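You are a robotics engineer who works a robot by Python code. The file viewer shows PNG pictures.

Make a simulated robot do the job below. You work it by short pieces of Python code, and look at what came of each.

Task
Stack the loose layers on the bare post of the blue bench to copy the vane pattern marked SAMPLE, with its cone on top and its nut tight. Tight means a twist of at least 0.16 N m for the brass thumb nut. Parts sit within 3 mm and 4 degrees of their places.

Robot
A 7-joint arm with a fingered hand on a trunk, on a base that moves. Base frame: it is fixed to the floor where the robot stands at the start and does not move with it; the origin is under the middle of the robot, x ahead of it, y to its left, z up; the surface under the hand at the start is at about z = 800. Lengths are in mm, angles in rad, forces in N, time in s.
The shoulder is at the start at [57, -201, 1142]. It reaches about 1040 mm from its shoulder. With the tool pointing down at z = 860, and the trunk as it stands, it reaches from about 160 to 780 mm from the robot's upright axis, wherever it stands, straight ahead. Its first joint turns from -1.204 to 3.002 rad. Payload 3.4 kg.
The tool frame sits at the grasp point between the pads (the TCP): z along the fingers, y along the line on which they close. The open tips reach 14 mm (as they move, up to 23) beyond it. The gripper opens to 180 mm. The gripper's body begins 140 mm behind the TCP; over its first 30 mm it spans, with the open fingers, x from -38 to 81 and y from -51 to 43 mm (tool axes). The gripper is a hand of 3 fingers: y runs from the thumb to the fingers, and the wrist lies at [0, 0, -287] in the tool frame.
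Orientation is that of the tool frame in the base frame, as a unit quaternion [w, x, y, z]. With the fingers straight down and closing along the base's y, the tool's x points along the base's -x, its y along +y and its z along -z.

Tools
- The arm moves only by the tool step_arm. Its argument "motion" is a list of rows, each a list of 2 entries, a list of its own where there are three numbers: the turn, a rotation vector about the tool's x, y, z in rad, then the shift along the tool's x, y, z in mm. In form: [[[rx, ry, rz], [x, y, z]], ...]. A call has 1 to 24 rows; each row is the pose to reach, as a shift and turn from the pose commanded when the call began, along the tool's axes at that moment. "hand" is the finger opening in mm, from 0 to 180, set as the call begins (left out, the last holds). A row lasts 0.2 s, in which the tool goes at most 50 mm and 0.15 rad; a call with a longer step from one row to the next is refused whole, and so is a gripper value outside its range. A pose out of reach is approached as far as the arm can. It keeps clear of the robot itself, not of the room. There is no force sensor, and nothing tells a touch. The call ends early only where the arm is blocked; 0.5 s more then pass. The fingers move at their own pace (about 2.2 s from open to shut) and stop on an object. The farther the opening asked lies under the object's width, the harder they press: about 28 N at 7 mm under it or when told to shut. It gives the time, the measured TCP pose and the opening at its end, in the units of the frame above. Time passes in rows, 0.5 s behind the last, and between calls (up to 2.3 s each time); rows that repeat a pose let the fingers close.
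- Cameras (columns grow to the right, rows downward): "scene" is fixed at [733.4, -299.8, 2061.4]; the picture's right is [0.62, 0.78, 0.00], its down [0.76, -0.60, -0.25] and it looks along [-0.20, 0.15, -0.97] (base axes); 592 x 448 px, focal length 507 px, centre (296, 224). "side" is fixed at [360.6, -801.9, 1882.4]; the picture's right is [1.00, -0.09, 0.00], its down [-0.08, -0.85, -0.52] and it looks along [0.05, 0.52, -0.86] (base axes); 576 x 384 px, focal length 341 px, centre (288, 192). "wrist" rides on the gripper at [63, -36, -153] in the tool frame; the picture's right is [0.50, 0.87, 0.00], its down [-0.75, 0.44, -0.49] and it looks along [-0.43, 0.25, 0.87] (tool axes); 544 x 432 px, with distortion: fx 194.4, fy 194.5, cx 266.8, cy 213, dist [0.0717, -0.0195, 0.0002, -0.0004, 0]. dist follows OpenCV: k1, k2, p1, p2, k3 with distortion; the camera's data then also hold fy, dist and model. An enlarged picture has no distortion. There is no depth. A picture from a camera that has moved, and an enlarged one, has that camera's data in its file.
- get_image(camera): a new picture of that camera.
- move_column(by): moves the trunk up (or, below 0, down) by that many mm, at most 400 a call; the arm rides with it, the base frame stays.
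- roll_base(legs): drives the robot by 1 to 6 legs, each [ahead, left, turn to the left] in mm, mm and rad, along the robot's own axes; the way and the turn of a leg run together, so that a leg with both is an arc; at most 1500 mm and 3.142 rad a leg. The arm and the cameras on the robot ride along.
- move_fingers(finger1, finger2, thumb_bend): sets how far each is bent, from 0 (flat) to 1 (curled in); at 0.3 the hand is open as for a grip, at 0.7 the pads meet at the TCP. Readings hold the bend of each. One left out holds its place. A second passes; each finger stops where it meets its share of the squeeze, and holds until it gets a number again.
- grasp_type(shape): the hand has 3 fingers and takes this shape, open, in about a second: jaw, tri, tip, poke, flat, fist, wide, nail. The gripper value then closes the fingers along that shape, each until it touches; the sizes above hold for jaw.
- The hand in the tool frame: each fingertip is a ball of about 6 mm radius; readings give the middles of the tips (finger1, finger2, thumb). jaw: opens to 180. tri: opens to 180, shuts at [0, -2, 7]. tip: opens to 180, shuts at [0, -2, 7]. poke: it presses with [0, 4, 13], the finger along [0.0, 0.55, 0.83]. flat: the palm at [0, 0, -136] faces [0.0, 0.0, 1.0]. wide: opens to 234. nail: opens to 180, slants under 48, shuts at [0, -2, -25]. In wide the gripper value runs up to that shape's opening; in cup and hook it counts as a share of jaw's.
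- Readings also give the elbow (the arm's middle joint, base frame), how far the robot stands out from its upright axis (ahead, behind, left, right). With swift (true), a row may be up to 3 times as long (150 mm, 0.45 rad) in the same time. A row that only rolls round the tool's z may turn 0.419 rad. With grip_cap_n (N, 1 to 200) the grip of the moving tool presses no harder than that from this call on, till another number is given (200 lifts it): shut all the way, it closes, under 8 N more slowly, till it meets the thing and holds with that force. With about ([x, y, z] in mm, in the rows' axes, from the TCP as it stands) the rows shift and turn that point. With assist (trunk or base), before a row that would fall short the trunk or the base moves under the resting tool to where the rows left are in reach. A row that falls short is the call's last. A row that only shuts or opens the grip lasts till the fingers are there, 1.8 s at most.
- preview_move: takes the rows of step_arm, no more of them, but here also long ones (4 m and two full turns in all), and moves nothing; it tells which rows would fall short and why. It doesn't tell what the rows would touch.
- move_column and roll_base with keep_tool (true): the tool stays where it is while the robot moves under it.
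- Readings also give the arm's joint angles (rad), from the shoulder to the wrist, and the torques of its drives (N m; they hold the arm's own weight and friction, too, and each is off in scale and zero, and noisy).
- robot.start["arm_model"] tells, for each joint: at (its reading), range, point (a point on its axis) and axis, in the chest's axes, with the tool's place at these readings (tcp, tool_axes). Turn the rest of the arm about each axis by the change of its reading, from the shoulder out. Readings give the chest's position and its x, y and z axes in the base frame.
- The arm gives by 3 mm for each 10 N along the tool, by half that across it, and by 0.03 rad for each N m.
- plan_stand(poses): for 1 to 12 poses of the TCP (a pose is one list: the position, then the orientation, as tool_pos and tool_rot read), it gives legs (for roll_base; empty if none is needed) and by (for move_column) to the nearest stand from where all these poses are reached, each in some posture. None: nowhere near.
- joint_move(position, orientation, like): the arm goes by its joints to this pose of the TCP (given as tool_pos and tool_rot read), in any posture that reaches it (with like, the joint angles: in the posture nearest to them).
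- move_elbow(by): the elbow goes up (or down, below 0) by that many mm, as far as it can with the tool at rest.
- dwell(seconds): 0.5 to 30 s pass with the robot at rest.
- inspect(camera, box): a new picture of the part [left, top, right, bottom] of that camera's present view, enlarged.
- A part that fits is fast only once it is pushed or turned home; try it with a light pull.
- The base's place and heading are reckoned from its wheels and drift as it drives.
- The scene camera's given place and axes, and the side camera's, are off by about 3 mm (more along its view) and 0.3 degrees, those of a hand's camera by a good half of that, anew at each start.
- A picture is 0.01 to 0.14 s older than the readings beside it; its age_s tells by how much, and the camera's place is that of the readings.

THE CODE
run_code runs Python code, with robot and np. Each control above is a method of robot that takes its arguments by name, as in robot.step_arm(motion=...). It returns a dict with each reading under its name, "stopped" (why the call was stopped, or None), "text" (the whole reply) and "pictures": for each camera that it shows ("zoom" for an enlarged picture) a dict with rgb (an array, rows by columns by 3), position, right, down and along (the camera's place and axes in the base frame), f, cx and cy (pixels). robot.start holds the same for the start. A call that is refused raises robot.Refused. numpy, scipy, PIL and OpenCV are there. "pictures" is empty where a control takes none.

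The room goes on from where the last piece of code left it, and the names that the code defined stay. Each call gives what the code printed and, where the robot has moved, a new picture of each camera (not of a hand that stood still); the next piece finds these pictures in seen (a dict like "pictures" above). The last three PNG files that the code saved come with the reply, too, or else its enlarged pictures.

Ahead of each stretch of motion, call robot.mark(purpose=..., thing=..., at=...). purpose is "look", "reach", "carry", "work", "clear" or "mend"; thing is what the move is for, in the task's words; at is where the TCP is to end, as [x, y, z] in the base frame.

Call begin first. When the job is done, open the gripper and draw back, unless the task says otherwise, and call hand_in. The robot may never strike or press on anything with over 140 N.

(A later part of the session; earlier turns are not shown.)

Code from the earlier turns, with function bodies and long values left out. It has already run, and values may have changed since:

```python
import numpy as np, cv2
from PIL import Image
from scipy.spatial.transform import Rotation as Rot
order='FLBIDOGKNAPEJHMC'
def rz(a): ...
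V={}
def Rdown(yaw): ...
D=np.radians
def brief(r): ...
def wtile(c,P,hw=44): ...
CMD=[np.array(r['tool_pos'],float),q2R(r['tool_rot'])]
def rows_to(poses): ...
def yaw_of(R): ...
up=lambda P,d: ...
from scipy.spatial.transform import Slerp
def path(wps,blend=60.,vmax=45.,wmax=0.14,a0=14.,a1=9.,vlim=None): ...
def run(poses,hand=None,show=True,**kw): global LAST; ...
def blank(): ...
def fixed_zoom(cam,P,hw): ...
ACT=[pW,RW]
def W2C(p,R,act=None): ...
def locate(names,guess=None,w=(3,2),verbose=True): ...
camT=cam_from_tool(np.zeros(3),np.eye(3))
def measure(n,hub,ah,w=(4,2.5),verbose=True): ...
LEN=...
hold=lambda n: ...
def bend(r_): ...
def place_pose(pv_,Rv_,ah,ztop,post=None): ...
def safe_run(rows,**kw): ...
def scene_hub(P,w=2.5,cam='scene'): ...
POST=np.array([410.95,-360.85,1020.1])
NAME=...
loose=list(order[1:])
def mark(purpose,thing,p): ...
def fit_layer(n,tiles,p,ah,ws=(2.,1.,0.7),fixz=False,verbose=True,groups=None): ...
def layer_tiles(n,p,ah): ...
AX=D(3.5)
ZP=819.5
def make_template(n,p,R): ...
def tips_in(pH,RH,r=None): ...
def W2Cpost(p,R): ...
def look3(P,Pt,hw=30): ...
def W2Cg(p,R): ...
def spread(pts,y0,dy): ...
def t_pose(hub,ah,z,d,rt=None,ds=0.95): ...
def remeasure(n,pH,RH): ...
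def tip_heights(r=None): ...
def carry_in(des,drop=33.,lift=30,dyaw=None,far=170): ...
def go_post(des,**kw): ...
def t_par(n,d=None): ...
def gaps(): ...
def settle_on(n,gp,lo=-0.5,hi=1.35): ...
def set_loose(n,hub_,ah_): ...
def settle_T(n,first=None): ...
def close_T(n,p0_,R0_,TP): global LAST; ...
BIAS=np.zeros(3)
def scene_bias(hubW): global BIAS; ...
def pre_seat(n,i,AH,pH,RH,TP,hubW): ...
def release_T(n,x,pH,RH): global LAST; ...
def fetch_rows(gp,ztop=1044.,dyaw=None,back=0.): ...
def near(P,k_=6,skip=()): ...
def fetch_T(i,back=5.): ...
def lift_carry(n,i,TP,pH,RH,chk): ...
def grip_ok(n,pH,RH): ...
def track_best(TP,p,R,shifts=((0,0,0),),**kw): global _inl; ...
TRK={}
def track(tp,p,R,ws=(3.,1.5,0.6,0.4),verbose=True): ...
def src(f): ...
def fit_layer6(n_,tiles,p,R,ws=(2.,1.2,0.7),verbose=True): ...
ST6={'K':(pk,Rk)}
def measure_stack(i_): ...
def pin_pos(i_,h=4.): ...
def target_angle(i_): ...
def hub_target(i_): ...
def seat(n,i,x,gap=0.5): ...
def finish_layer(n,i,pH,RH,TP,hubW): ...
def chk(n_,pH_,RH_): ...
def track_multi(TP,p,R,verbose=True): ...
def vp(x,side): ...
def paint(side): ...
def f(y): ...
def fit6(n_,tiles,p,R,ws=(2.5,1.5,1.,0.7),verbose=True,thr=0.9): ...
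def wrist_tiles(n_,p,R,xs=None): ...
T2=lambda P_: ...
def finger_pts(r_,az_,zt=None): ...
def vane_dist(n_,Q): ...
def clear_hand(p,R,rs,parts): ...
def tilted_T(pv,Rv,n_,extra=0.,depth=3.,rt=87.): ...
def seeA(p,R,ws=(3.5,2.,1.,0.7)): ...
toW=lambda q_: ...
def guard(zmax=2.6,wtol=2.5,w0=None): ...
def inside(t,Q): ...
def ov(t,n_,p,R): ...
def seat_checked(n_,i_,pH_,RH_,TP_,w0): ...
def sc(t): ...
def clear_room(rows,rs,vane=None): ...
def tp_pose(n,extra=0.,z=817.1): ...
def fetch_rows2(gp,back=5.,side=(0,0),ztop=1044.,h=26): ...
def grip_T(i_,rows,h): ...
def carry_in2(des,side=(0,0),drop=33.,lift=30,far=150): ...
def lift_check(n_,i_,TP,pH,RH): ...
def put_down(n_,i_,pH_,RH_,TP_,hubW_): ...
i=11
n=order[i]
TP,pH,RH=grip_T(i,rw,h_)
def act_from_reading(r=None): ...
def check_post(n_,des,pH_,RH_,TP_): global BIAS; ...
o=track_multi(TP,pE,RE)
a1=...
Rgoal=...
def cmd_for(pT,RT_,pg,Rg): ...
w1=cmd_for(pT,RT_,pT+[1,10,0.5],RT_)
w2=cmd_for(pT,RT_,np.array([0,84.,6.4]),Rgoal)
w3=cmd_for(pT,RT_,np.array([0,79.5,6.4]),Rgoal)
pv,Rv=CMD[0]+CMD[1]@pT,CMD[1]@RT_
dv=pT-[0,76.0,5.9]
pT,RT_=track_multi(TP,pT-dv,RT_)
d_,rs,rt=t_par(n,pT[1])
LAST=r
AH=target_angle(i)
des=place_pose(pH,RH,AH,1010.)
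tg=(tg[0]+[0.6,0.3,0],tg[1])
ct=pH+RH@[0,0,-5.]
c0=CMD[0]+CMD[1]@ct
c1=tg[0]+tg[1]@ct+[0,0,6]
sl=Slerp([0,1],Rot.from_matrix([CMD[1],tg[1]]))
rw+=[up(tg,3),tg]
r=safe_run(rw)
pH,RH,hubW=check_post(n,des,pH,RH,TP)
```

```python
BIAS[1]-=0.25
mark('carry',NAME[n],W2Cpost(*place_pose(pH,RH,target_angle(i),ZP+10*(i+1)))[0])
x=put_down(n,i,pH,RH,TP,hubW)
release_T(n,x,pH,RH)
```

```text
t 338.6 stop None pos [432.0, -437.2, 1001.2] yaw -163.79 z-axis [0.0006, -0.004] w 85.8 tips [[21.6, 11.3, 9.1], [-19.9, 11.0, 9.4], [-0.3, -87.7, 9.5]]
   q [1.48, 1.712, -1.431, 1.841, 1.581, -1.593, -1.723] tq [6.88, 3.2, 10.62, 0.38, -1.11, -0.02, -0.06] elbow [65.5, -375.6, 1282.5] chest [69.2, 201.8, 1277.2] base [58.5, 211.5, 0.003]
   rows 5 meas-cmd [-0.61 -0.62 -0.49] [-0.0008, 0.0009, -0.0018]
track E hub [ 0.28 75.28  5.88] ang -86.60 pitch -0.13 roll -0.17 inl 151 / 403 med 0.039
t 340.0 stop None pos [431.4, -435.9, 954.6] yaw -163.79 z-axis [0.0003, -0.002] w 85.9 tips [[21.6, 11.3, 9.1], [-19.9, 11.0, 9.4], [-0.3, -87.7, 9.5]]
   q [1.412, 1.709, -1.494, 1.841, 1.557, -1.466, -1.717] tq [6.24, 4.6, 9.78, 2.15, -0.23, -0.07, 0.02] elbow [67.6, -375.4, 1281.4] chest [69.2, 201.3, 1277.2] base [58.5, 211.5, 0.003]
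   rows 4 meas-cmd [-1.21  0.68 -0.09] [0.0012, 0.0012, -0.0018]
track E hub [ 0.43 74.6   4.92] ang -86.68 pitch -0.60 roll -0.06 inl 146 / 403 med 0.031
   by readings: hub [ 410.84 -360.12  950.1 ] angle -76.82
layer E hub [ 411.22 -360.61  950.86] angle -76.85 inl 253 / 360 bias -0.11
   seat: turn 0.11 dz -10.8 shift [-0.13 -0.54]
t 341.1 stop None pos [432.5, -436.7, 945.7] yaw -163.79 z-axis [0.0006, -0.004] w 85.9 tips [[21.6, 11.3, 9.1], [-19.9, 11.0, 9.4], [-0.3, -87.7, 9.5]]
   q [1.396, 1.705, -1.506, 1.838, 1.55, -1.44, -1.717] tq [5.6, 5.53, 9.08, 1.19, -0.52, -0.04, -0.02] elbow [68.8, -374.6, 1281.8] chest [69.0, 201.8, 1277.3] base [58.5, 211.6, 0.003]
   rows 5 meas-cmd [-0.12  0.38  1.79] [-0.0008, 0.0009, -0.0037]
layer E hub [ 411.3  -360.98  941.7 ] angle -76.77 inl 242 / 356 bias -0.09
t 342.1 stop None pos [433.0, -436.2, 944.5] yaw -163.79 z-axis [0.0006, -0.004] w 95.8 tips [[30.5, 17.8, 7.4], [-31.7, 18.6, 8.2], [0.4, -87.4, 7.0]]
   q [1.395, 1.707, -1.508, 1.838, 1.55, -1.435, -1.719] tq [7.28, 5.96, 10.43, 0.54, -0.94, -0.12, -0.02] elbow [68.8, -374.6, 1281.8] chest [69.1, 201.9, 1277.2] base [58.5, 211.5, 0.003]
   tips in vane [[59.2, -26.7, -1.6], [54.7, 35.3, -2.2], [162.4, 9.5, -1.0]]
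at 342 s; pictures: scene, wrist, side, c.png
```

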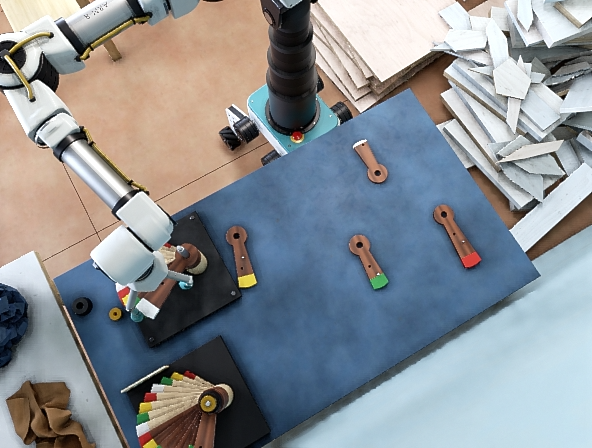

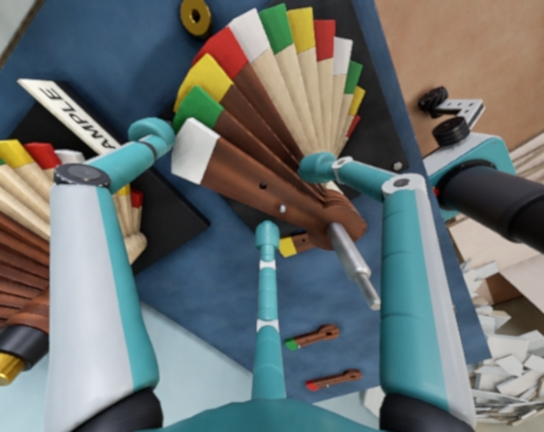

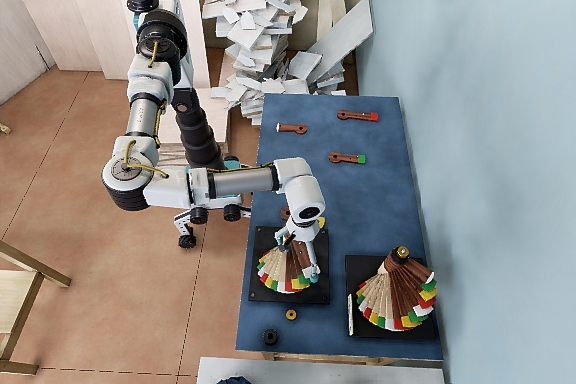

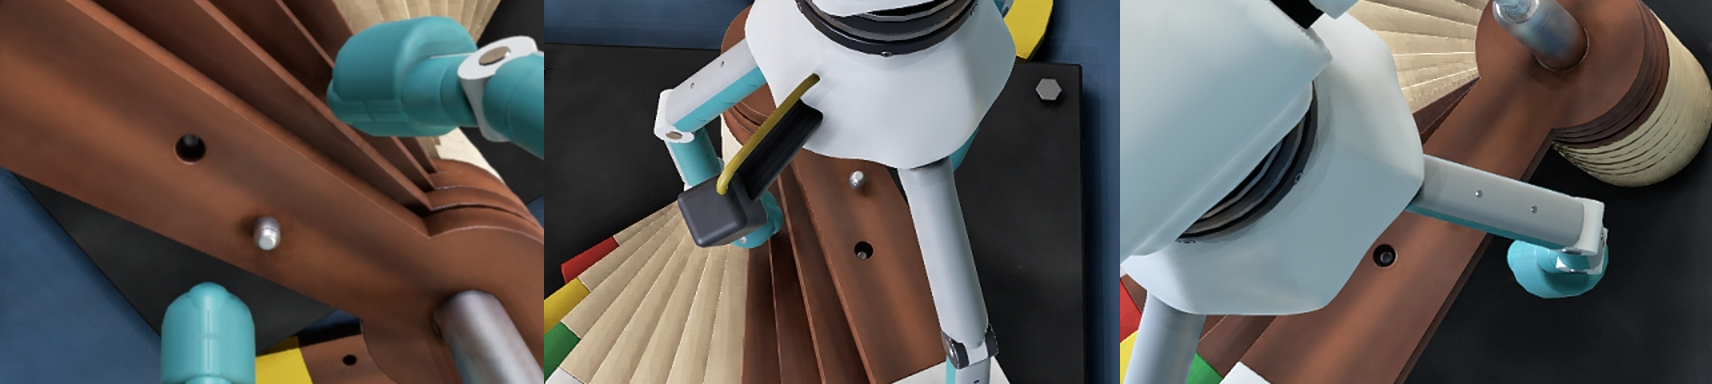

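```python
def h_pose(n_,z=817.4,beta=90.):
    return np.r_[V[n_]['hub'][:2],z],Rdown(V[n_]['ah']+AX+D(beta))
i=12; n=order[i]
if 'E' in loose: loose.remove('E')
gp=h_pose(n)
rw,h_=fetch_rows(gp,back=5.); cl=clear_room(rw,(35,35,88)); print(NAME[n],len(rw),h_,cl,np.degrees(yaw_of(gp[1])))
for q_ in rw: print(q_[0].round(0),round(np.degrees(yaw_of(q_[1]))),end='; ')
print(robot.preview_move(motion=rows_to(rw[:24]))['text'])
print(robot.preview_move(motion=rows_to([rw[5],rw[12],W2Cg(*gp)]))['text'])
```

```text
layer 13 (dark, red tip) 22 26 {'sample': 162.2, 'post': 24.5} 79.01174935887113
[ 434. -442.  945.] -164; [ 434. -442.  957.] -164; [ 434. -442.  987.] -164; [ 434. -442. 1033.] -164; [ 446. -412. 1057.] -169; [ 464. -368. 1055.] -176; [ 481. -324. 1051.] 176; [ 499. -281. 1042.] 169; [ 516. -239. 1028.] 161; [ 532. -197. 1013.] 154; [ 549. -156.  997.] 147; [ 566. -114.  982.] 139; [583. -72. 966.] 132; [599. -31. 951.] 124; [616.  11. 935.] 117; [633.  53. 920.] 109; [650.  94. 904.] 102; [666. 136. 889.] 94; [681. 172. 875.] 88; [691. 197. 864.] 83; [694. 204. 849.] 80; [694. 204. 841.] 79; every row is in reach
fingertips at the last pose, as now bent (base frame): [[719.0, 230.0, 834.0], [706.0, 169.0, 833.0], [609.0, 221.0, 833.0]]
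every row is in reach
fingertips at the last pose, as now bent (base frame): [[719.0, 230.0, 808.0], [706.0, 169.0, 807.0], [609.0, 221.0, 807.0]]
at 342 s; pictures: scene, wrist, side
```

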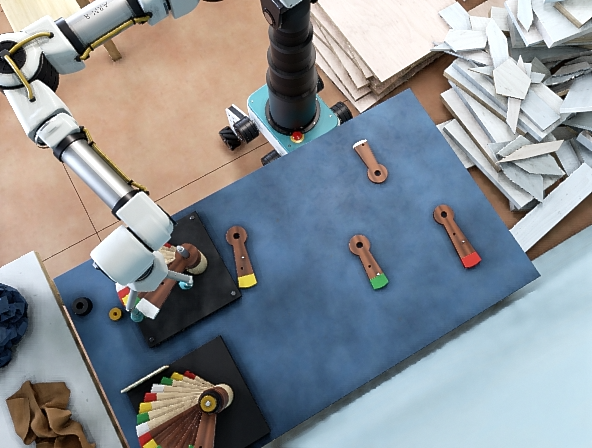

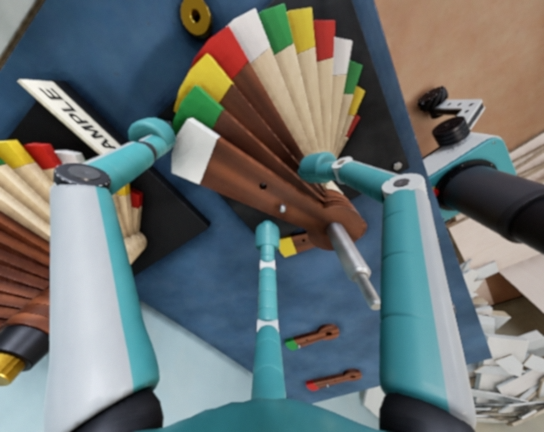

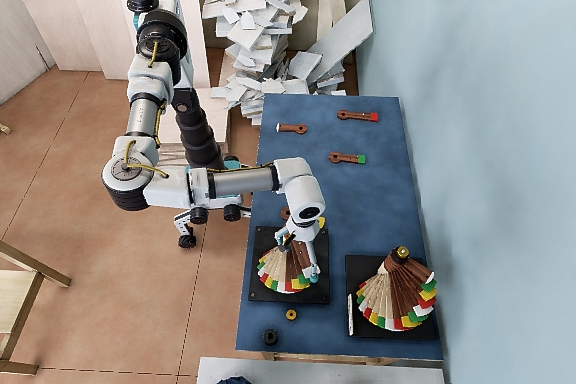

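```python
mark('reach',NAME[n],W2Cg(*gp)[0])
r=safe_run(rw)
locate(near(gp[0],7),up(gp,h_),w=(5,2.5))
measure_stack(i-1)
def own_height(n_):
    p_=V[n_]['hub']; R_=rz(V[n_]['ah'])
    o=fit6(n_,wrist_tiles(n_,p_,R_,xs=(0,45,LEN[n_]-45)),p_,R_,ws=(2.5,1.2,.7)); return o
own_height(n)
measure(n,V[n]['hub'],V[n]['ah']); print(V[n])
blank()
```

```text
t 347.8 stop None pos [695.6, 203.0, 840.4] yaw 78.64 z-axis [0.0072, 0.0007] w 95.0 tips [[30.5, 17.8, 7.4], [-30.6, 18.5, 7.3], [0.4, -87.4, 7.0]]
   q [1.312, 0.295, -1.553, 1.408, 1.309, -1.463, 1.325] tq [25.39, 0.08, 9.87, 2.39, -0.92, -0.04, -0.04] elbow [450.9, -69.1, 1177.7] chest [71.3, 207.8, 1278.8] base [58.5, 211.5, 0.003]
   rows 22 meas-cmd [ 1.72 -0.97 -0.8 ] [0.0007, -0.0072, -0.0012]
locate w74 ['Jhub', 'Jhole', 'Mhub', 'Mhole'] rms px 0.15 
   tool [693.   207.62 842.47] yaw 79.05 z [0.0043, 0.001] vs guess [ 1.13 -1.56 -0.93] [0.001, -0.0043, 0.0006]
layer6 E hub [ 410.78 -361.32  939.07] angle -75.77 tip up -2.13 deg, ccw edge up 3.72 deg inl 600 / 862
   off sample: 1.23 deg, hub z -0.43
fit6 J [691.96 209.12 811.31] [-14.51  -0.11   0.6 ] inl [(113, 122), (130, 130), (124, 124)]
measure J [691.89 209.16 811.68] ah -14.45 rh 55.93 8.42016410087871 1.0 3.320287435958328 1.0
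{'hub': array([691.87, 209.18, 811.68]), 'ah': np.float64(-0.2528676765418783), 'rh': 56}
at 348 s; pictures: scene, wrist, side, c.png
```

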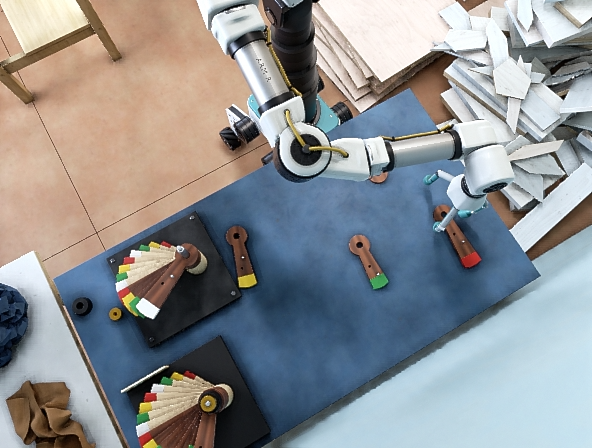

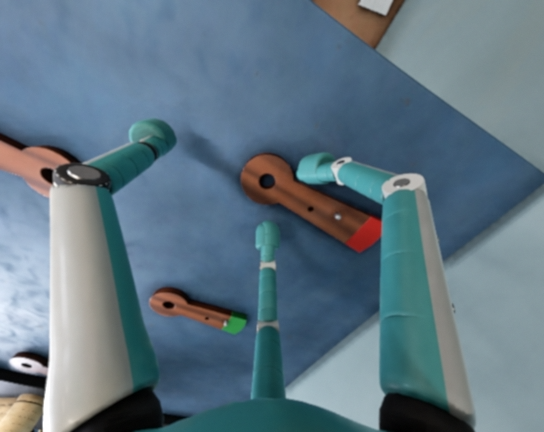

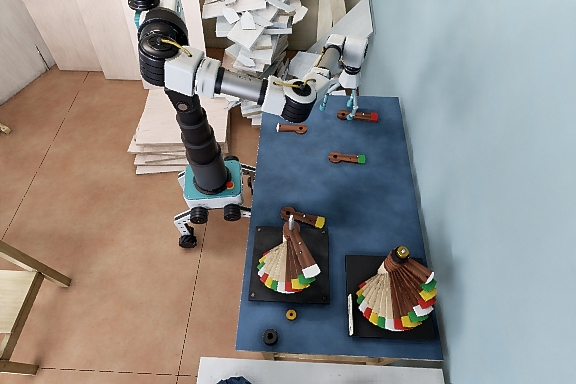

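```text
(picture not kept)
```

```python
a_=W2C(*gp); H_=CMD[0][2]-a_[0][2]
rw=path([up(a_,H_*0.55),up(a_,-0.2)],blend=H_*0.3,vmax=12,a1=2.0); print(len(rw))
r=safe_run(rw,hand=66.)
locate(near(gp[0],7),gp); print('   gaps',gaps())
own_height(n)
pg=ACT[1].T@(V[n]['hub']-ACT[0]); Rg=ACT[1].T@rz(V[n]['ah'])
p0_,R0_=remeasure(n,pg,Rg); tips_in(p0_,R0_)
TP=make_template(n,p0_,R0_); print(len(TP['T']))
Image.fromarray(wtile(camT,np.array([0,10,7.]),hw=75)['rgb']).save('c.png')
```

```text
6
t 349.6 stop None pos [693.5, 204.4, 815.7] yaw 78.56 z-axis [-0.0034, -0.0053] w 65.1 tips [[33.0, 18.9, 7.5], [-33.4, 19.8, 6.9], [-0.4, -39.7, 7.1]]
   q [1.281, 0.274, -1.566, 1.368, 1.288, -1.44, 1.312] tq [25.45, 0.62, 9.38, 3.0, -1.0, -0.09, 0.01] elbow [448.5, -64.0, 1161.3] chest [71.3, 207.9, 1278.8] base [58.5, 211.5, 0.003]
   rows 6 meas-cmd [ 0.75 -1.12 -0.23] [-0.0043, -0.0009, -0.0021]
locate w75 ['Jhub', 'Jhole', 'Chub', 'Mhub', 'Mhole'] rms px 0.16 
   tool [691.41 209.64 818.22] yaw 79.06 z [-0.0016, -0.0053] vs guess [-0.46  0.46  0.82] [-0.0053, 0.0016, 0.0008]
   gaps [1.87 2.24 2.09]
fit6 J [692.07 209.01 811.07] [-14.48  -0.21   0.24] inl [(98, 106), (115, 115), (118, 119)]
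measure J [691.89 209.23 811.68] ah -14.54 rh 55.98 8.420275608046229 1.0 3.3146238957827268 1.0
flat [-0.28  0.55  6.54] 93.59750685383901
   tips in vane [[16.2, 34.4, -1.2], [21.3, -31.9, -0.2], [-40.2, -2.7, -0.5]]
466
at 350 s; pictures: scene, wrist, side, c.png
```

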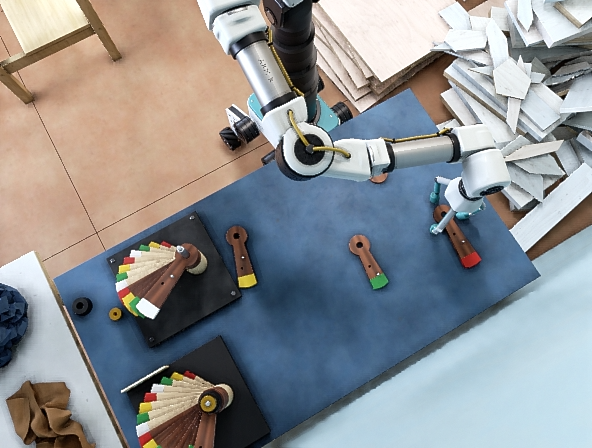

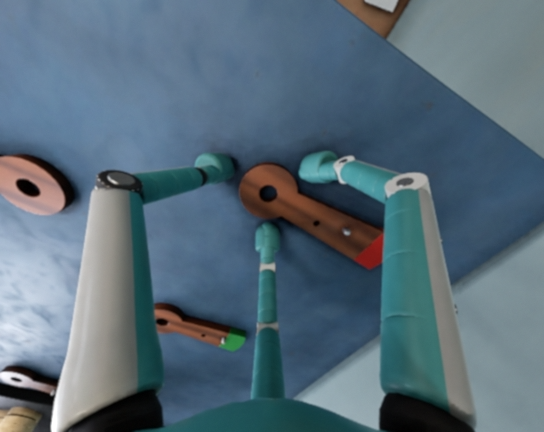

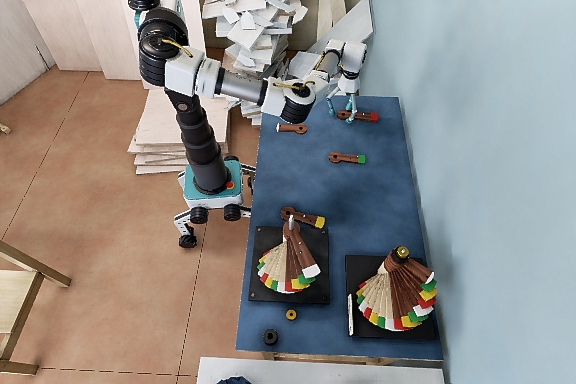

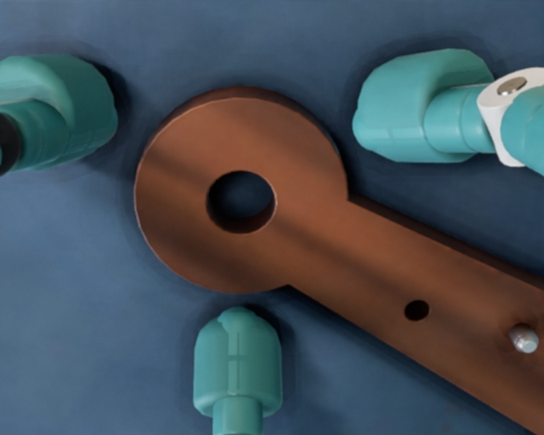

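```python
r=safe_run([(CMD[0]+[0,0,-1.5],CMD[1].copy())])
p1_,R1_=track(TP,p0_-[0,0,1.3],R0_); tips_in(p1_,R1_)
if p1_[2]<5.9:
    r=run(hold(1),hand=40.)
    pH,RH=track(TP,p1_,R1_); tips_in(pH,RH)
Image.fromarray(wtile(camT,np.array([0,10,7.]),hw=75)['rgb']).save('c.png')
```

```text
t 350.4 stop None pos [693.1, 205.5, 815.3] yaw 78.55 z-axis [-0.0018, -0.0041] w 65.8 tips [[32.5, 19.6, 7.7], [-33.9, 20.6, 6.7], [-0.5, -39.9, 7.3]]
   q [1.278, 0.272, -1.567, 1.367, 1.285, -1.438, 1.312] tq [24.64, 0.82, 9.05, 3.19, -0.91, 0.02, 0.03] elbow [448.2, -64.9, 1161.8] chest [71.2, 207.8, 1278.8] base [58.5, 211.5, 0.003]
   rows 1 meas-cmd [ 0.35 -0.02  0.87] [-0.0031, -0.0025, -0.0021]
track J hub [-0.33  0.94  4.57] ang 93.58 pitch -0.00 roll -0.24 inl 439 / 466 med 0.013
   tips in vane [[16.6, 33.9, -3.3], [21.7, -32.3, -2.0], [-40.7, -2.7, -2.7]]
t 351.2 stop None pos [693.3, 205.3, 815.0] yaw 78.56 z-axis [-0.0034, -0.0053] w 47.9 tips [[25.1, 15.4, 6.8], [-24.3, 16.3, 7.2], [0.5, -27.6, 5.4]]
   q [1.278, 0.272, -1.567, 1.365, 1.285, -1.438, 1.312] tq [25.53, 0.48, 9.22, 3.25, -0.94, -0.02, 0.0] elbow [448.2, -64.9, 1161.8] chest [71.2, 207.8, 1278.7] base [58.4, 211.5, 0.003]
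   rows 1 meas-cmd [ 0.55 -0.22  0.57] [-0.0043, -0.0009, -0.0021]
track J hub [-0.66  1.18  3.61] ang 93.20 pitch -0.23 roll -0.31 inl 383 / 466 med 0.016
   tips in vane [[12.8, 26.5, -3.3], [16.4, -22.8, -3.4], [-28.8, -0.5, -1.9]]
at 351 s; pictures: scene, wrist, side, c.png
```

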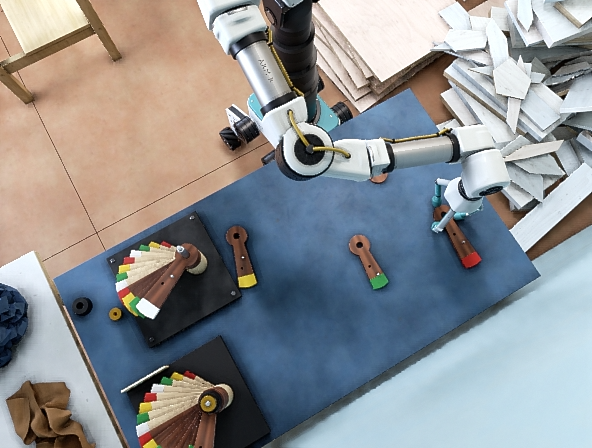

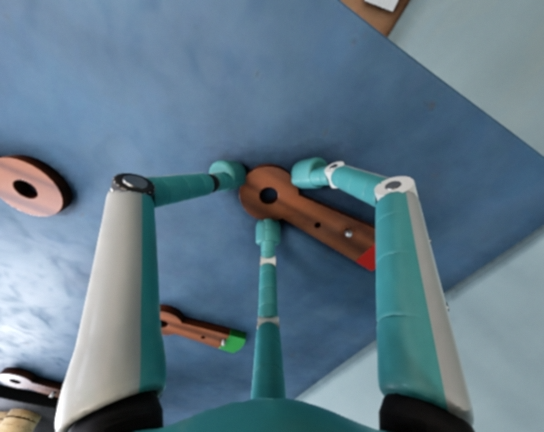

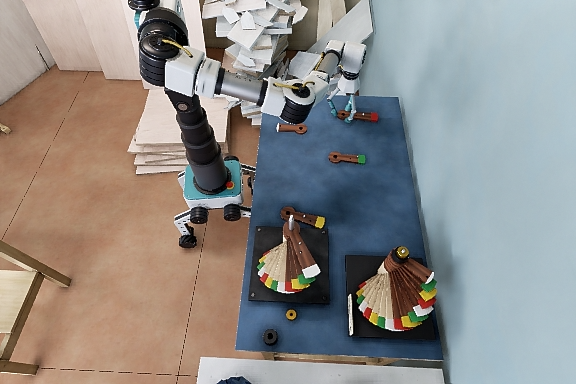

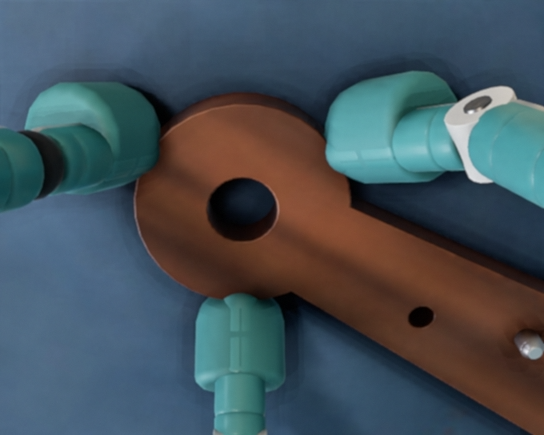

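```python
def grip_okH(pH_,RH_):
    t=[RH_.T@(np.array(tp)-pH_) for tp in LAST['fingertips']]
    ok=all(v[2]<-0.5 for v in t) and abs(RH_[2,0])<0.04 and abs(RH_[2,1])<0.05 and TRK['inl']>0.3*len(TP['T'])
    print('   ok' if ok else '   NOT OK'); return ok
mark('carry',NAME[n],W2Cpost(*place_pose(pH,RH,target_angle(i),ZP+10*(i+1)))[0])
r=safe_run([(CMD[0]+[0,0,z_],CMD[1].copy()) for z_ in (4,13,21,25)])
pH,RH=track_multi(TP,pH,RH); tips_in(pH,RH); grip_okH(pH,RH)
Image.fromarray(wtile(camT,np.array([0,10,7.]),hw=75)['rgb']).save('c.png')
```

```text
t 352.5 stop None pos [693.8, 206.0, 839.3] yaw 78.56 z-axis [-0.0034, -0.0053] w 48.2 tips [[25.1, 14.9, 6.1], [-24.3, 16.3, 7.2], [0.5, -27.6, 5.4]]
   q [1.304, 0.283, -1.543, 1.395, 1.304, -1.478, 1.321] tq [26.66, 0.32, 10.04, 2.59, -0.93, -0.16, -0.03] elbow [454.3, -64.0, 1174.0] chest [71.3, 207.8, 1278.8] base [58.5, 211.5, 0.003]
   rows 4 meas-cmd [ 1.05  0.48 -0.13] [-0.0043, -0.0009, -0.0021]
track J hub [-0.52  1.64  3.37] ang 92.43 pitch -1.67 roll -0.38 inl 330 / 466 med 0.024
   tips in vane [[12.2, 26.1, -2.5], [15.8, -23.2, -3.2], [-29.2, -0.2, -2.9]]
   ok
at 353 s; pictures: scene, wrist, side, c.png
```

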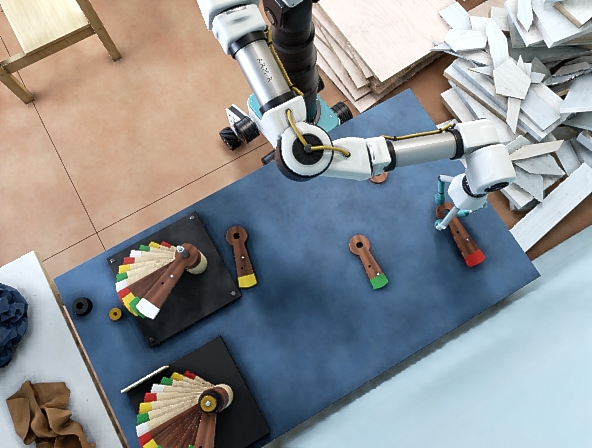

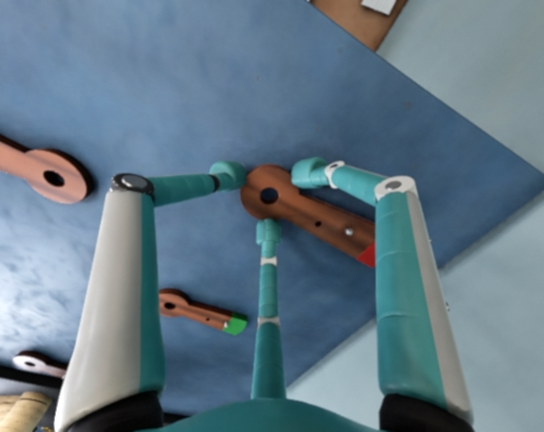

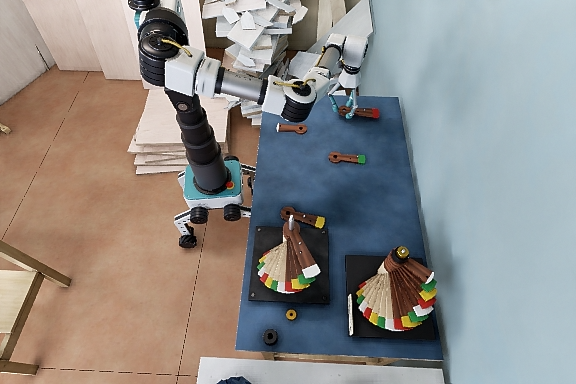

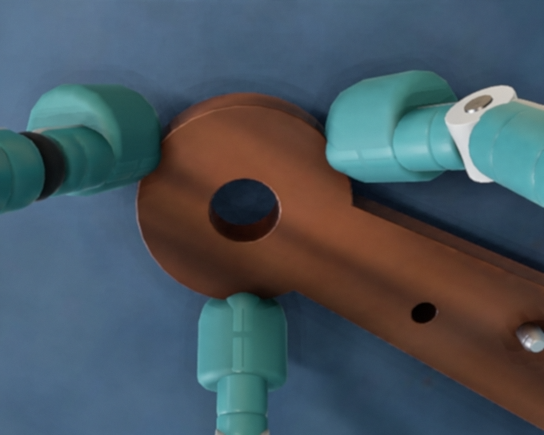

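```python
r=robot.dwell(seconds=1.0); LAST=r; brief(r)
pH2,RH2=track_multi(TP,pH,RH); tips_in(pH2,RH2)
blank()
```

```text
t 353.5 stop None pos [694.0, 206.1, 839.4] yaw 78.56 z-axis [-0.0034, -0.0053] w 48.2 tips [[25.1, 14.9, 6.1], [-24.3, 16.3, 7.2], [0.5, -27.6, 5.4]]
   q [1.304, 0.283, -1.543, 1.395, 1.304, -1.478, 1.321] tq [26.08, 0.43, 9.83, 2.98, -1.01, -0.06, -0.01] elbow [454.3, -64.0, 1174.0] chest [71.4, 207.8, 1278.8] base [58.5, 211.5, 0.003]
track J hub [-0.62  1.51  3.34] ang 92.83 pitch -1.66 roll -0.44 inl 321 / 466 med 0.024
   tips in vane [[12.2, 26.3, -2.6], [16.1, -22.9, -3.2], [-29.1, -0.3, -2.9]]
at 354 s; pictures: scene, wrist, side, c.png
```

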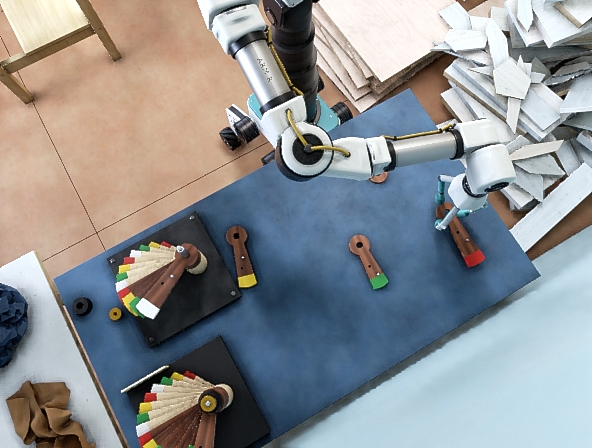

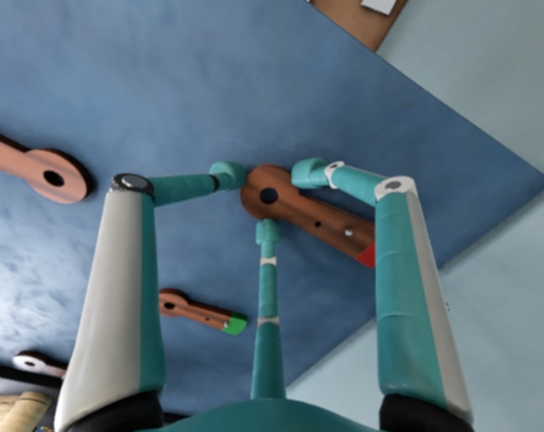

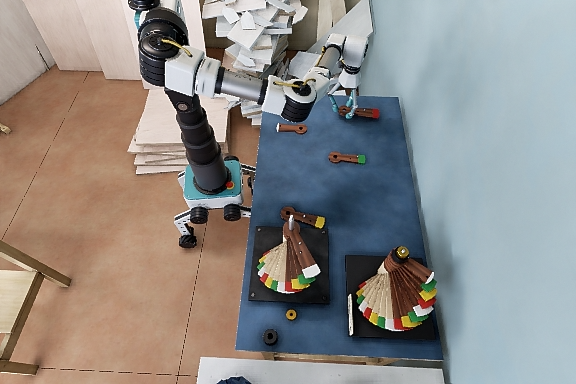

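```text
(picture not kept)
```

```python
pH,RH=pH2,RH2
des=place_pose(pH,RH,target_angle(i),1010.)
a_,b_=carry_in(des); cl=clear_room(a_,(29,29,29),(n,pH,RH)); print(len(a_),cl,np.degrees(target_angle(i)))
assert cl['sample']>22 and cl['post']>8
if len(a_)+4<=24: r=safe_run(a_+b_)
else: safe_run(a_); r=safe_run(b_)
ACT[0],ACT[1]=act_from_reading()
pH,RH=track_multi(TP,pH,RH); tips_in(pH,RH)
hubW=ACT[0]+ACT[1]@pH; ang=yaw_of(ACT[1]@RH)
print('readings: hub',hubW,'minus post',hubW[:2]-POST[:2],'angle %.2f'%np.degrees(ang),'tilt',np.degrees((ACT[1]@RH)[:2,2]))
tl=layer_tiles(n,hubW,ang); x=fit_layer(n,tl,hubW,ang,ws=(2.,1.2,0.7))
t3=wtile(camT,pH-[0,0,5],hw=30)
Image.fromarray(np.vstack([np.hstack([sc(t3),sc(tl[0])]),np.hstack([sc(tl[1]),sc(tl[2])])])).save('c.png')
```

```text
18 {'sample': 160.2, 'post': 16.3} -69.75808465291338
t 358.5 stop None pos [409.9, -364.1, 1010.8] yaw 22.59 z-axis [0.002, -0.0302] w 48.2 tips [[25.4, 14.0, 6.0], [-24.9, 15.1, 5.9], [0.4, -28.1, 6.0]]
   q [1.367, 1.782, -1.309, 2.117, 1.595, -1.59, 1.52] tq [5.45, 6.21, 10.14, 0.48, -1.1, 0.01, 0.01] elbow [39.3, -375.9, 1294.0] chest [67.8, 202.2, 1273.7] base [58.5, 211.5, 0.003]
   rows 22 meas-cmd [-1.18 -0.31 -0.19] [-0.0003, 0.0007, -0.0013]
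track J hub [-0.71  0.78  3.42] ang 92.45 pitch -0.60 roll -0.75 inl 214 / 466 med 0.035
   tips in vane [[12.1, 26.6, -2.8], [15.4, -23.6, -2.0], [-28.9, -0.2, -2.9]]
readings: hub [ 410.76 -361.5  1008.91] minus post [-0.19 -0.65] angle -69.49 tilt [-0.61  0.9 ]
layer J hub [ 409.82 -361.36 1009.75] angle -68.99 inl 315 / 458 bias -0.06
at 358 s; pictures: scene, wrist, side, c.png
```

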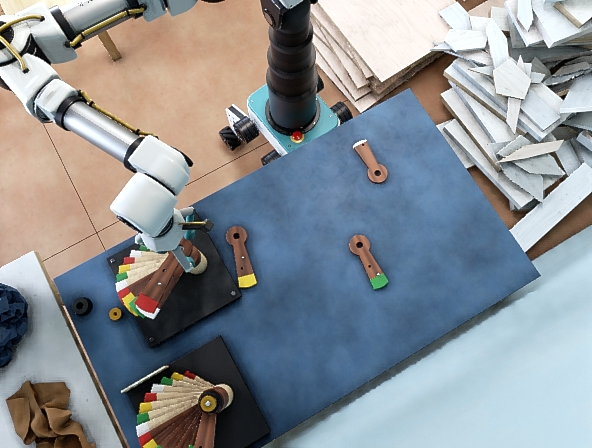

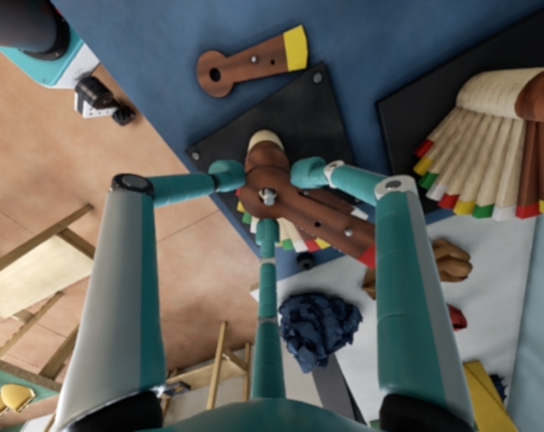

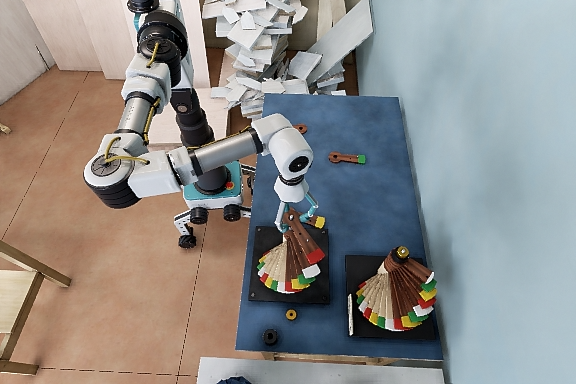

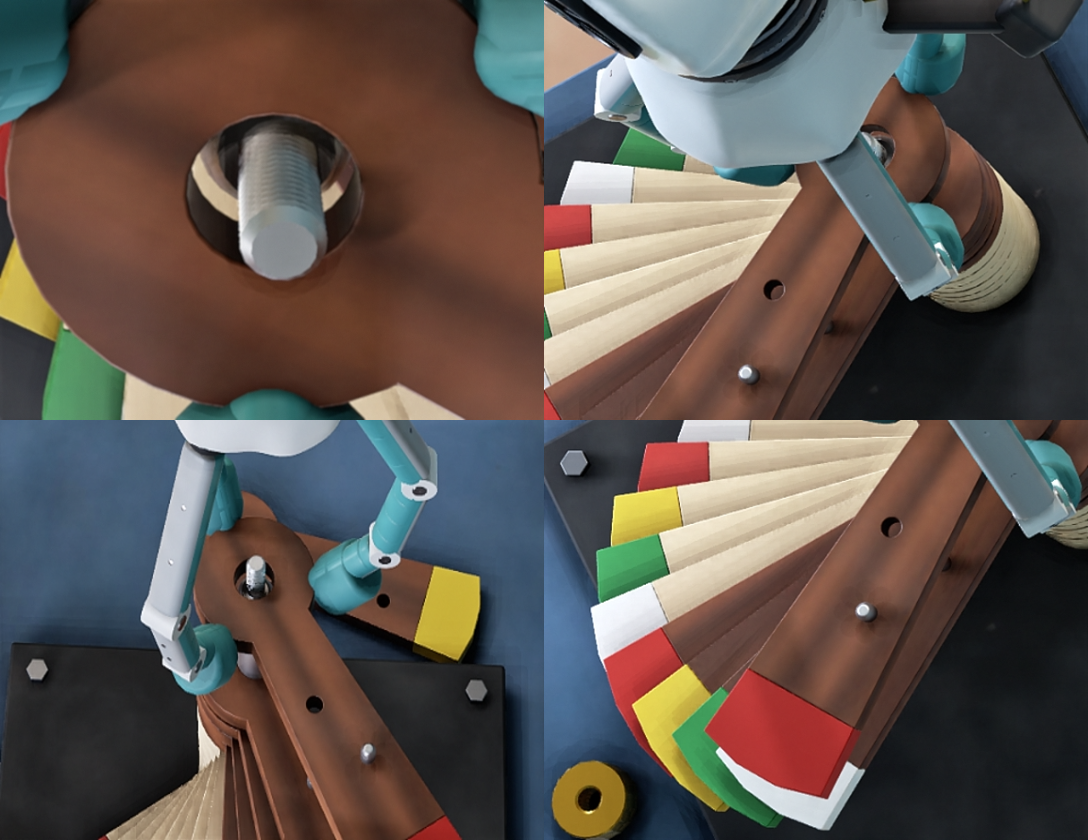

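```python
def check_postH(n_,pH_,RH_,TP_):
    global BIAS
    ACT[0],ACT[1]=act_from_reading()
    pH_,RH_=track_multi(TP_,pH_,RH_); tips_in(pH_,RH_)
    hubW=ACT[0]+ACT[1]@pH_; ang=yaw_of(ACT[1]@RH_)
    print('   readings: minus post',hubW[:2]-POST[:2],hubW[2],'angle %.2f'%np.degrees(ang),'tilt',np.degrees((ACT[1]@RH_)[:2,2]))
    x=fit_layer(n_,layer_tiles(n_,hubW,ang),hubW,ang,ws=(2.,1.2,0.7)); print('   fixed: minus post',x[:2]-POST[:2])
    assert np.linalg.norm(x[:3]-hubW)<3
    est=0.7*x[:3]+0.3*hubW
    try:
        o,t=scene_hub(est,cam='side'); print('   side hole',o['C'][:2]-POST[:2],round(o['r'],2),o['inl'])
    except Exception: print('   side hole failed')
    ACT[0]=ACT[0]+est-hubW; BIAS=np.zeros(3); print('   estimate',est[:2]-POST[:2])
    return pH_,RH_,est
pH,RH,hubW=check_postH(n,pH,RH,TP)
x=put_down(n,i,pH,RH,TP,hubW)
o=track_multi(TP,pH,RH); tips_in(*o)
look3(x[:3]+rz(x[3])@[45,0,0],pH+RH@[40,0,0],hw=32)
```

```text
track J hub [-0.69  0.76  3.4 ] ang 92.45 pitch -0.60 roll -0.78 inl 213 / 466 med 0.034
   tips in vane [[12.1, 26.6, -2.8], [15.4, -23.6, -2.0], [-28.9, -0.2, -2.9]]
   readings: minus post [-0.18 -0.62] 1008.9340806011437 angle -69.49 tilt [-0.64  0.89]
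layer J hub [ 409.83 -361.35 1009.73] angle -68.99 inl 304 / 458 bias -0.07
   fixed: minus post [-1.12 -0.5 ]
   side hole [-0.73 -0.91] 8.57 0.8194444444444444
   estimate [-0.84 -0.54]
t 359.9 stop None pos [412.2, -362.8, 998.4] yaw 22.48 z-axis [-0.0063, -0.0094] w 48.4 tips [[24.6, 14.9, 5.3], [-26.3, 14.6, 6.1], [0.4, -28.1, 6.0]]
   q [1.353, 1.772, -1.323, 2.096, 1.604, -1.569, 1.51] tq [5.66, 5.61, 10.2, 1.15, -0.77, 0.34, 0.02] elbow [44.6, -374.9, 1295.5] chest [67.7, 202.0, 1273.7] base [58.5, 211.5, 0.003]
   rows 5 meas-cmd [ 0.25  0.51 -0.61] [0.0049, -0.0023, 0.0013]
track J hub [-1.08  0.87  3.22] ang 93.28 pitch -0.60 roll -1.00 inl 219 / 466 med 0.035
t 361.2 stop None pos [411.3, -363.4, 962.4] yaw 22.48 z-axis [-0.0082, -0.0098] w 47.9 tips [[23.8, 14.3, 5.8], [-26.3, 14.6, 6.1], [0.4, -28.1, 6.0]]
   q [1.382, 1.765, -1.457, 2.093, 1.546, -1.484, 1.51] tq [5.92, 4.99, 10.19, 0.44, -1.08, 0.09, -0.05] elbow [46.9, -374.5, 1289.1] chest [69.0, 201.4, 1276.7] base [58.5, 211.5, 0.003]
   rows 4 meas-cmd [-0.65 -0.09  0.39] [0.0045, -0.0003, 0.0013]
track J hub [-1.04  0.45  3.52] ang 92.94 pitch -0.05 roll -0.76 inl 222 / 466 med 0.033
   by readings: hub [ 412.13 -360.7   960.52] angle -69.61
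layer J hub [ 411.06 -360.7   961.28] angle -69.85 inl 392 / 459 bias -0.07
   seat: turn 0.10 dz -11.2 shift [ 0.04 -0.46]
t 362.3 stop None pos [412.4, -364.3, 953.7] yaw 22.48 z-axis [-0.0059, -0.0114] w 48.3 tips [[23.8, 14.3, 5.8], [-24.4, 14.4, 6.7], [0.4, -28.1, 6.0]]
   q [1.367, 1.763, -1.471, 2.089, 1.532, -1.456, 1.51] tq [4.25, 4.65, 8.32, 0.7, -0.65, 0.12, -0.04] elbow [48.1, -374.8, 1288.0] chest [68.6, 201.9, 1276.8] base [58.5, 211.5, 0.003]
   rows 5 meas-cmd [ 0.41 -0.54  2.88] [0.0029, -0.0027, -0.0004]
layer J hub [ 411.02 -361.16  953.08] angle -69.30 inl 325 / 458 bias -0.08
Traceback (most recent call last):
  File "code148", line 16, in <module>
    x=put_down(n,i,pH,RH,TP,hubW)
  File "code129", line 10, in put_down
    return seat_checked(n_,i_,pH_,RH_,TP_,w0)
  File "code124", line 9, in seat_checked
    assert abs(x[2]-(ZP+10*(i_+1)))<2.5, 'seat check'
           ^^^^^^^^^^^^^^^^^^^^^^^^^^^^
AssertionError: seat check
at 362 s; pictures: scene, wrist, side, 2664_zoom.png, 2665_zoom.png, 2666_zoom.png
```

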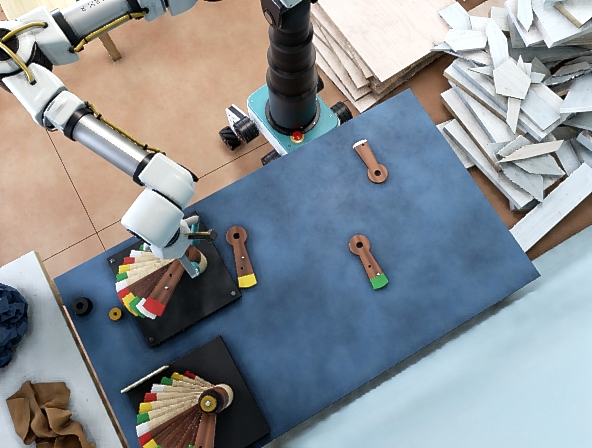

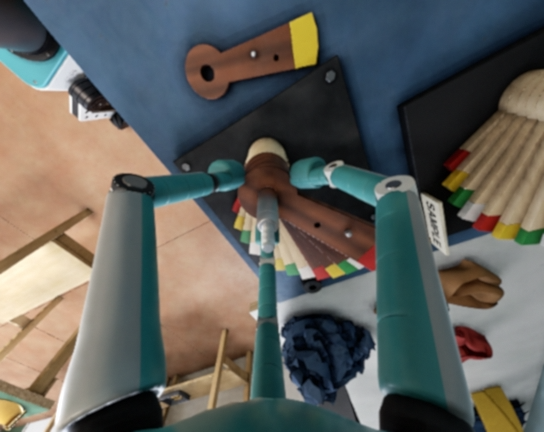

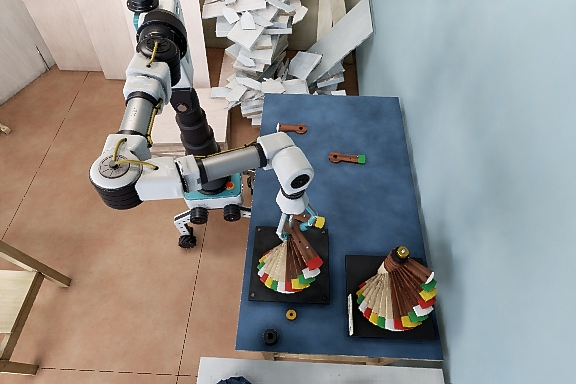

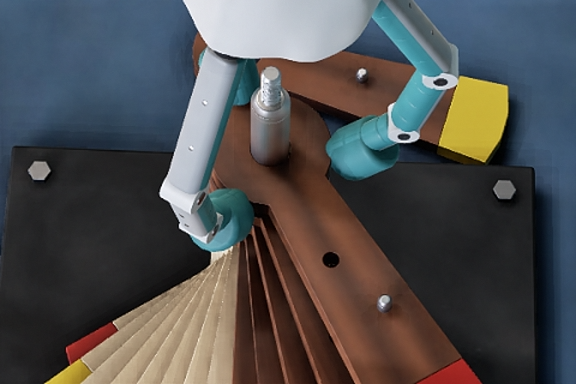

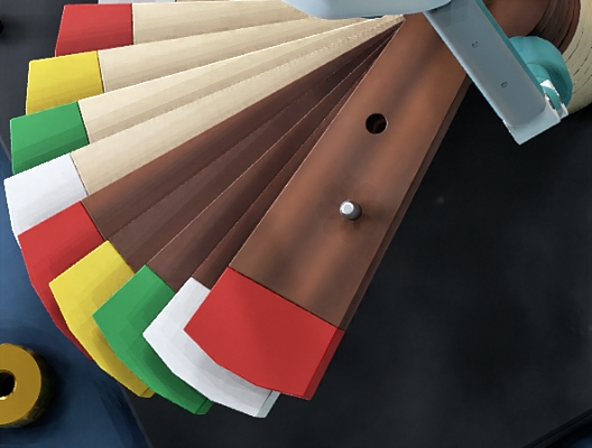

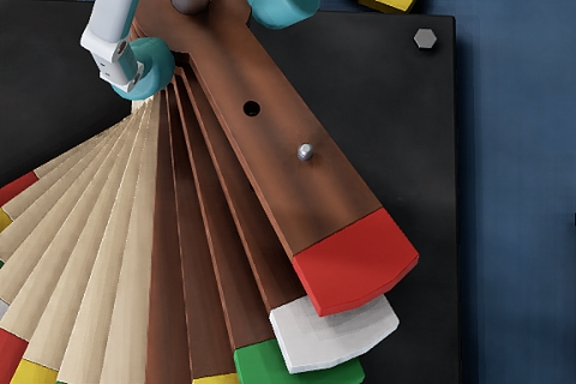

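```python
ACT[0],ACT[1]=act_from_reading()
o=track_multi(TP,pH,RH); tips_in(*o)
pw,Rw=ACT[0]+ACT[1]@o[0],ACT[1]@o[1]; print('readings',pw,np.degrees(Rot.from_matrix(Rw).as_euler('ZYX')))
tl=layer_tiles(n,pw,yaw_of(Rw)); pJ,RJ=fit6(n,tl,pw,Rw,ws=(2.5,1.5,1,.7))
OCC=[(n,pJ,RJ)]
pE6,RE6=fit6('E',layer_tiles('E',ST6['E'][0],yaw_of(ST6['E'][1])),*ST6['E'],ws=(2.5,1.5,1,.7)); OCC=[]
print('E before',ST6['E'][0],np.degrees(Rot.from_matrix(ST6['E'][1]).as_euler('ZYX')))
print('pin top in J frame',RJ.T@(pin_pos(i,7)-pJ),'rh',V[n]['rh'])
Ph=pJ+RJ@[V[n]['rh'],0,0]
t1=fixed_zoom('scene',Ph,8); t2=fixed_zoom('side',Ph,8); t3=wtile(camT,o[0]+o[1]@[V[n]['rh'],0,0],hw=12); t4=fixed_zoom('scene',pJ+[20,0,-15],20)
g_=lambda t:(255*(sc(t)/255.)**0.55).astype(np.uint8)
Image.fromarray(np.vstack([np.hstack([g_(t1),g_(t2)]),np.hstack([g_(t3),g_(t4)])])).save('c.png')
```

```text
track J hub [-0.95  0.21  3.09] ang 92.63 pitch 0.37 roll -0.80 inl 227 / 466 med 0.033
   tips in vane [[12.9, 25.3, -3.2], [15.2, -22.8, -3.4], [-28.4, 0.0, -2.7]]
readings [ 412.79 -361.2   952.12] [-69.78  -0.87   0.26]
fit6 J [ 411.44 -361.19  951.62] [-69.68  -1.14   0.75] inl [(99, 115), (118, 166), (136, 142), (118, 150)]
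fit6 E [ 408.84 -361.94  932.4 ] [-74.78  -0.43  -1.19] inl [(34, 34), (0, 0), (55, 55), (14, 14)]
E before [ 410.78 -361.32  939.07] [-75.77   2.13   3.73]
pin top in J frame [55.92 -0.38 -8.29] rh 56
at 362 s; pictures: c.png
```

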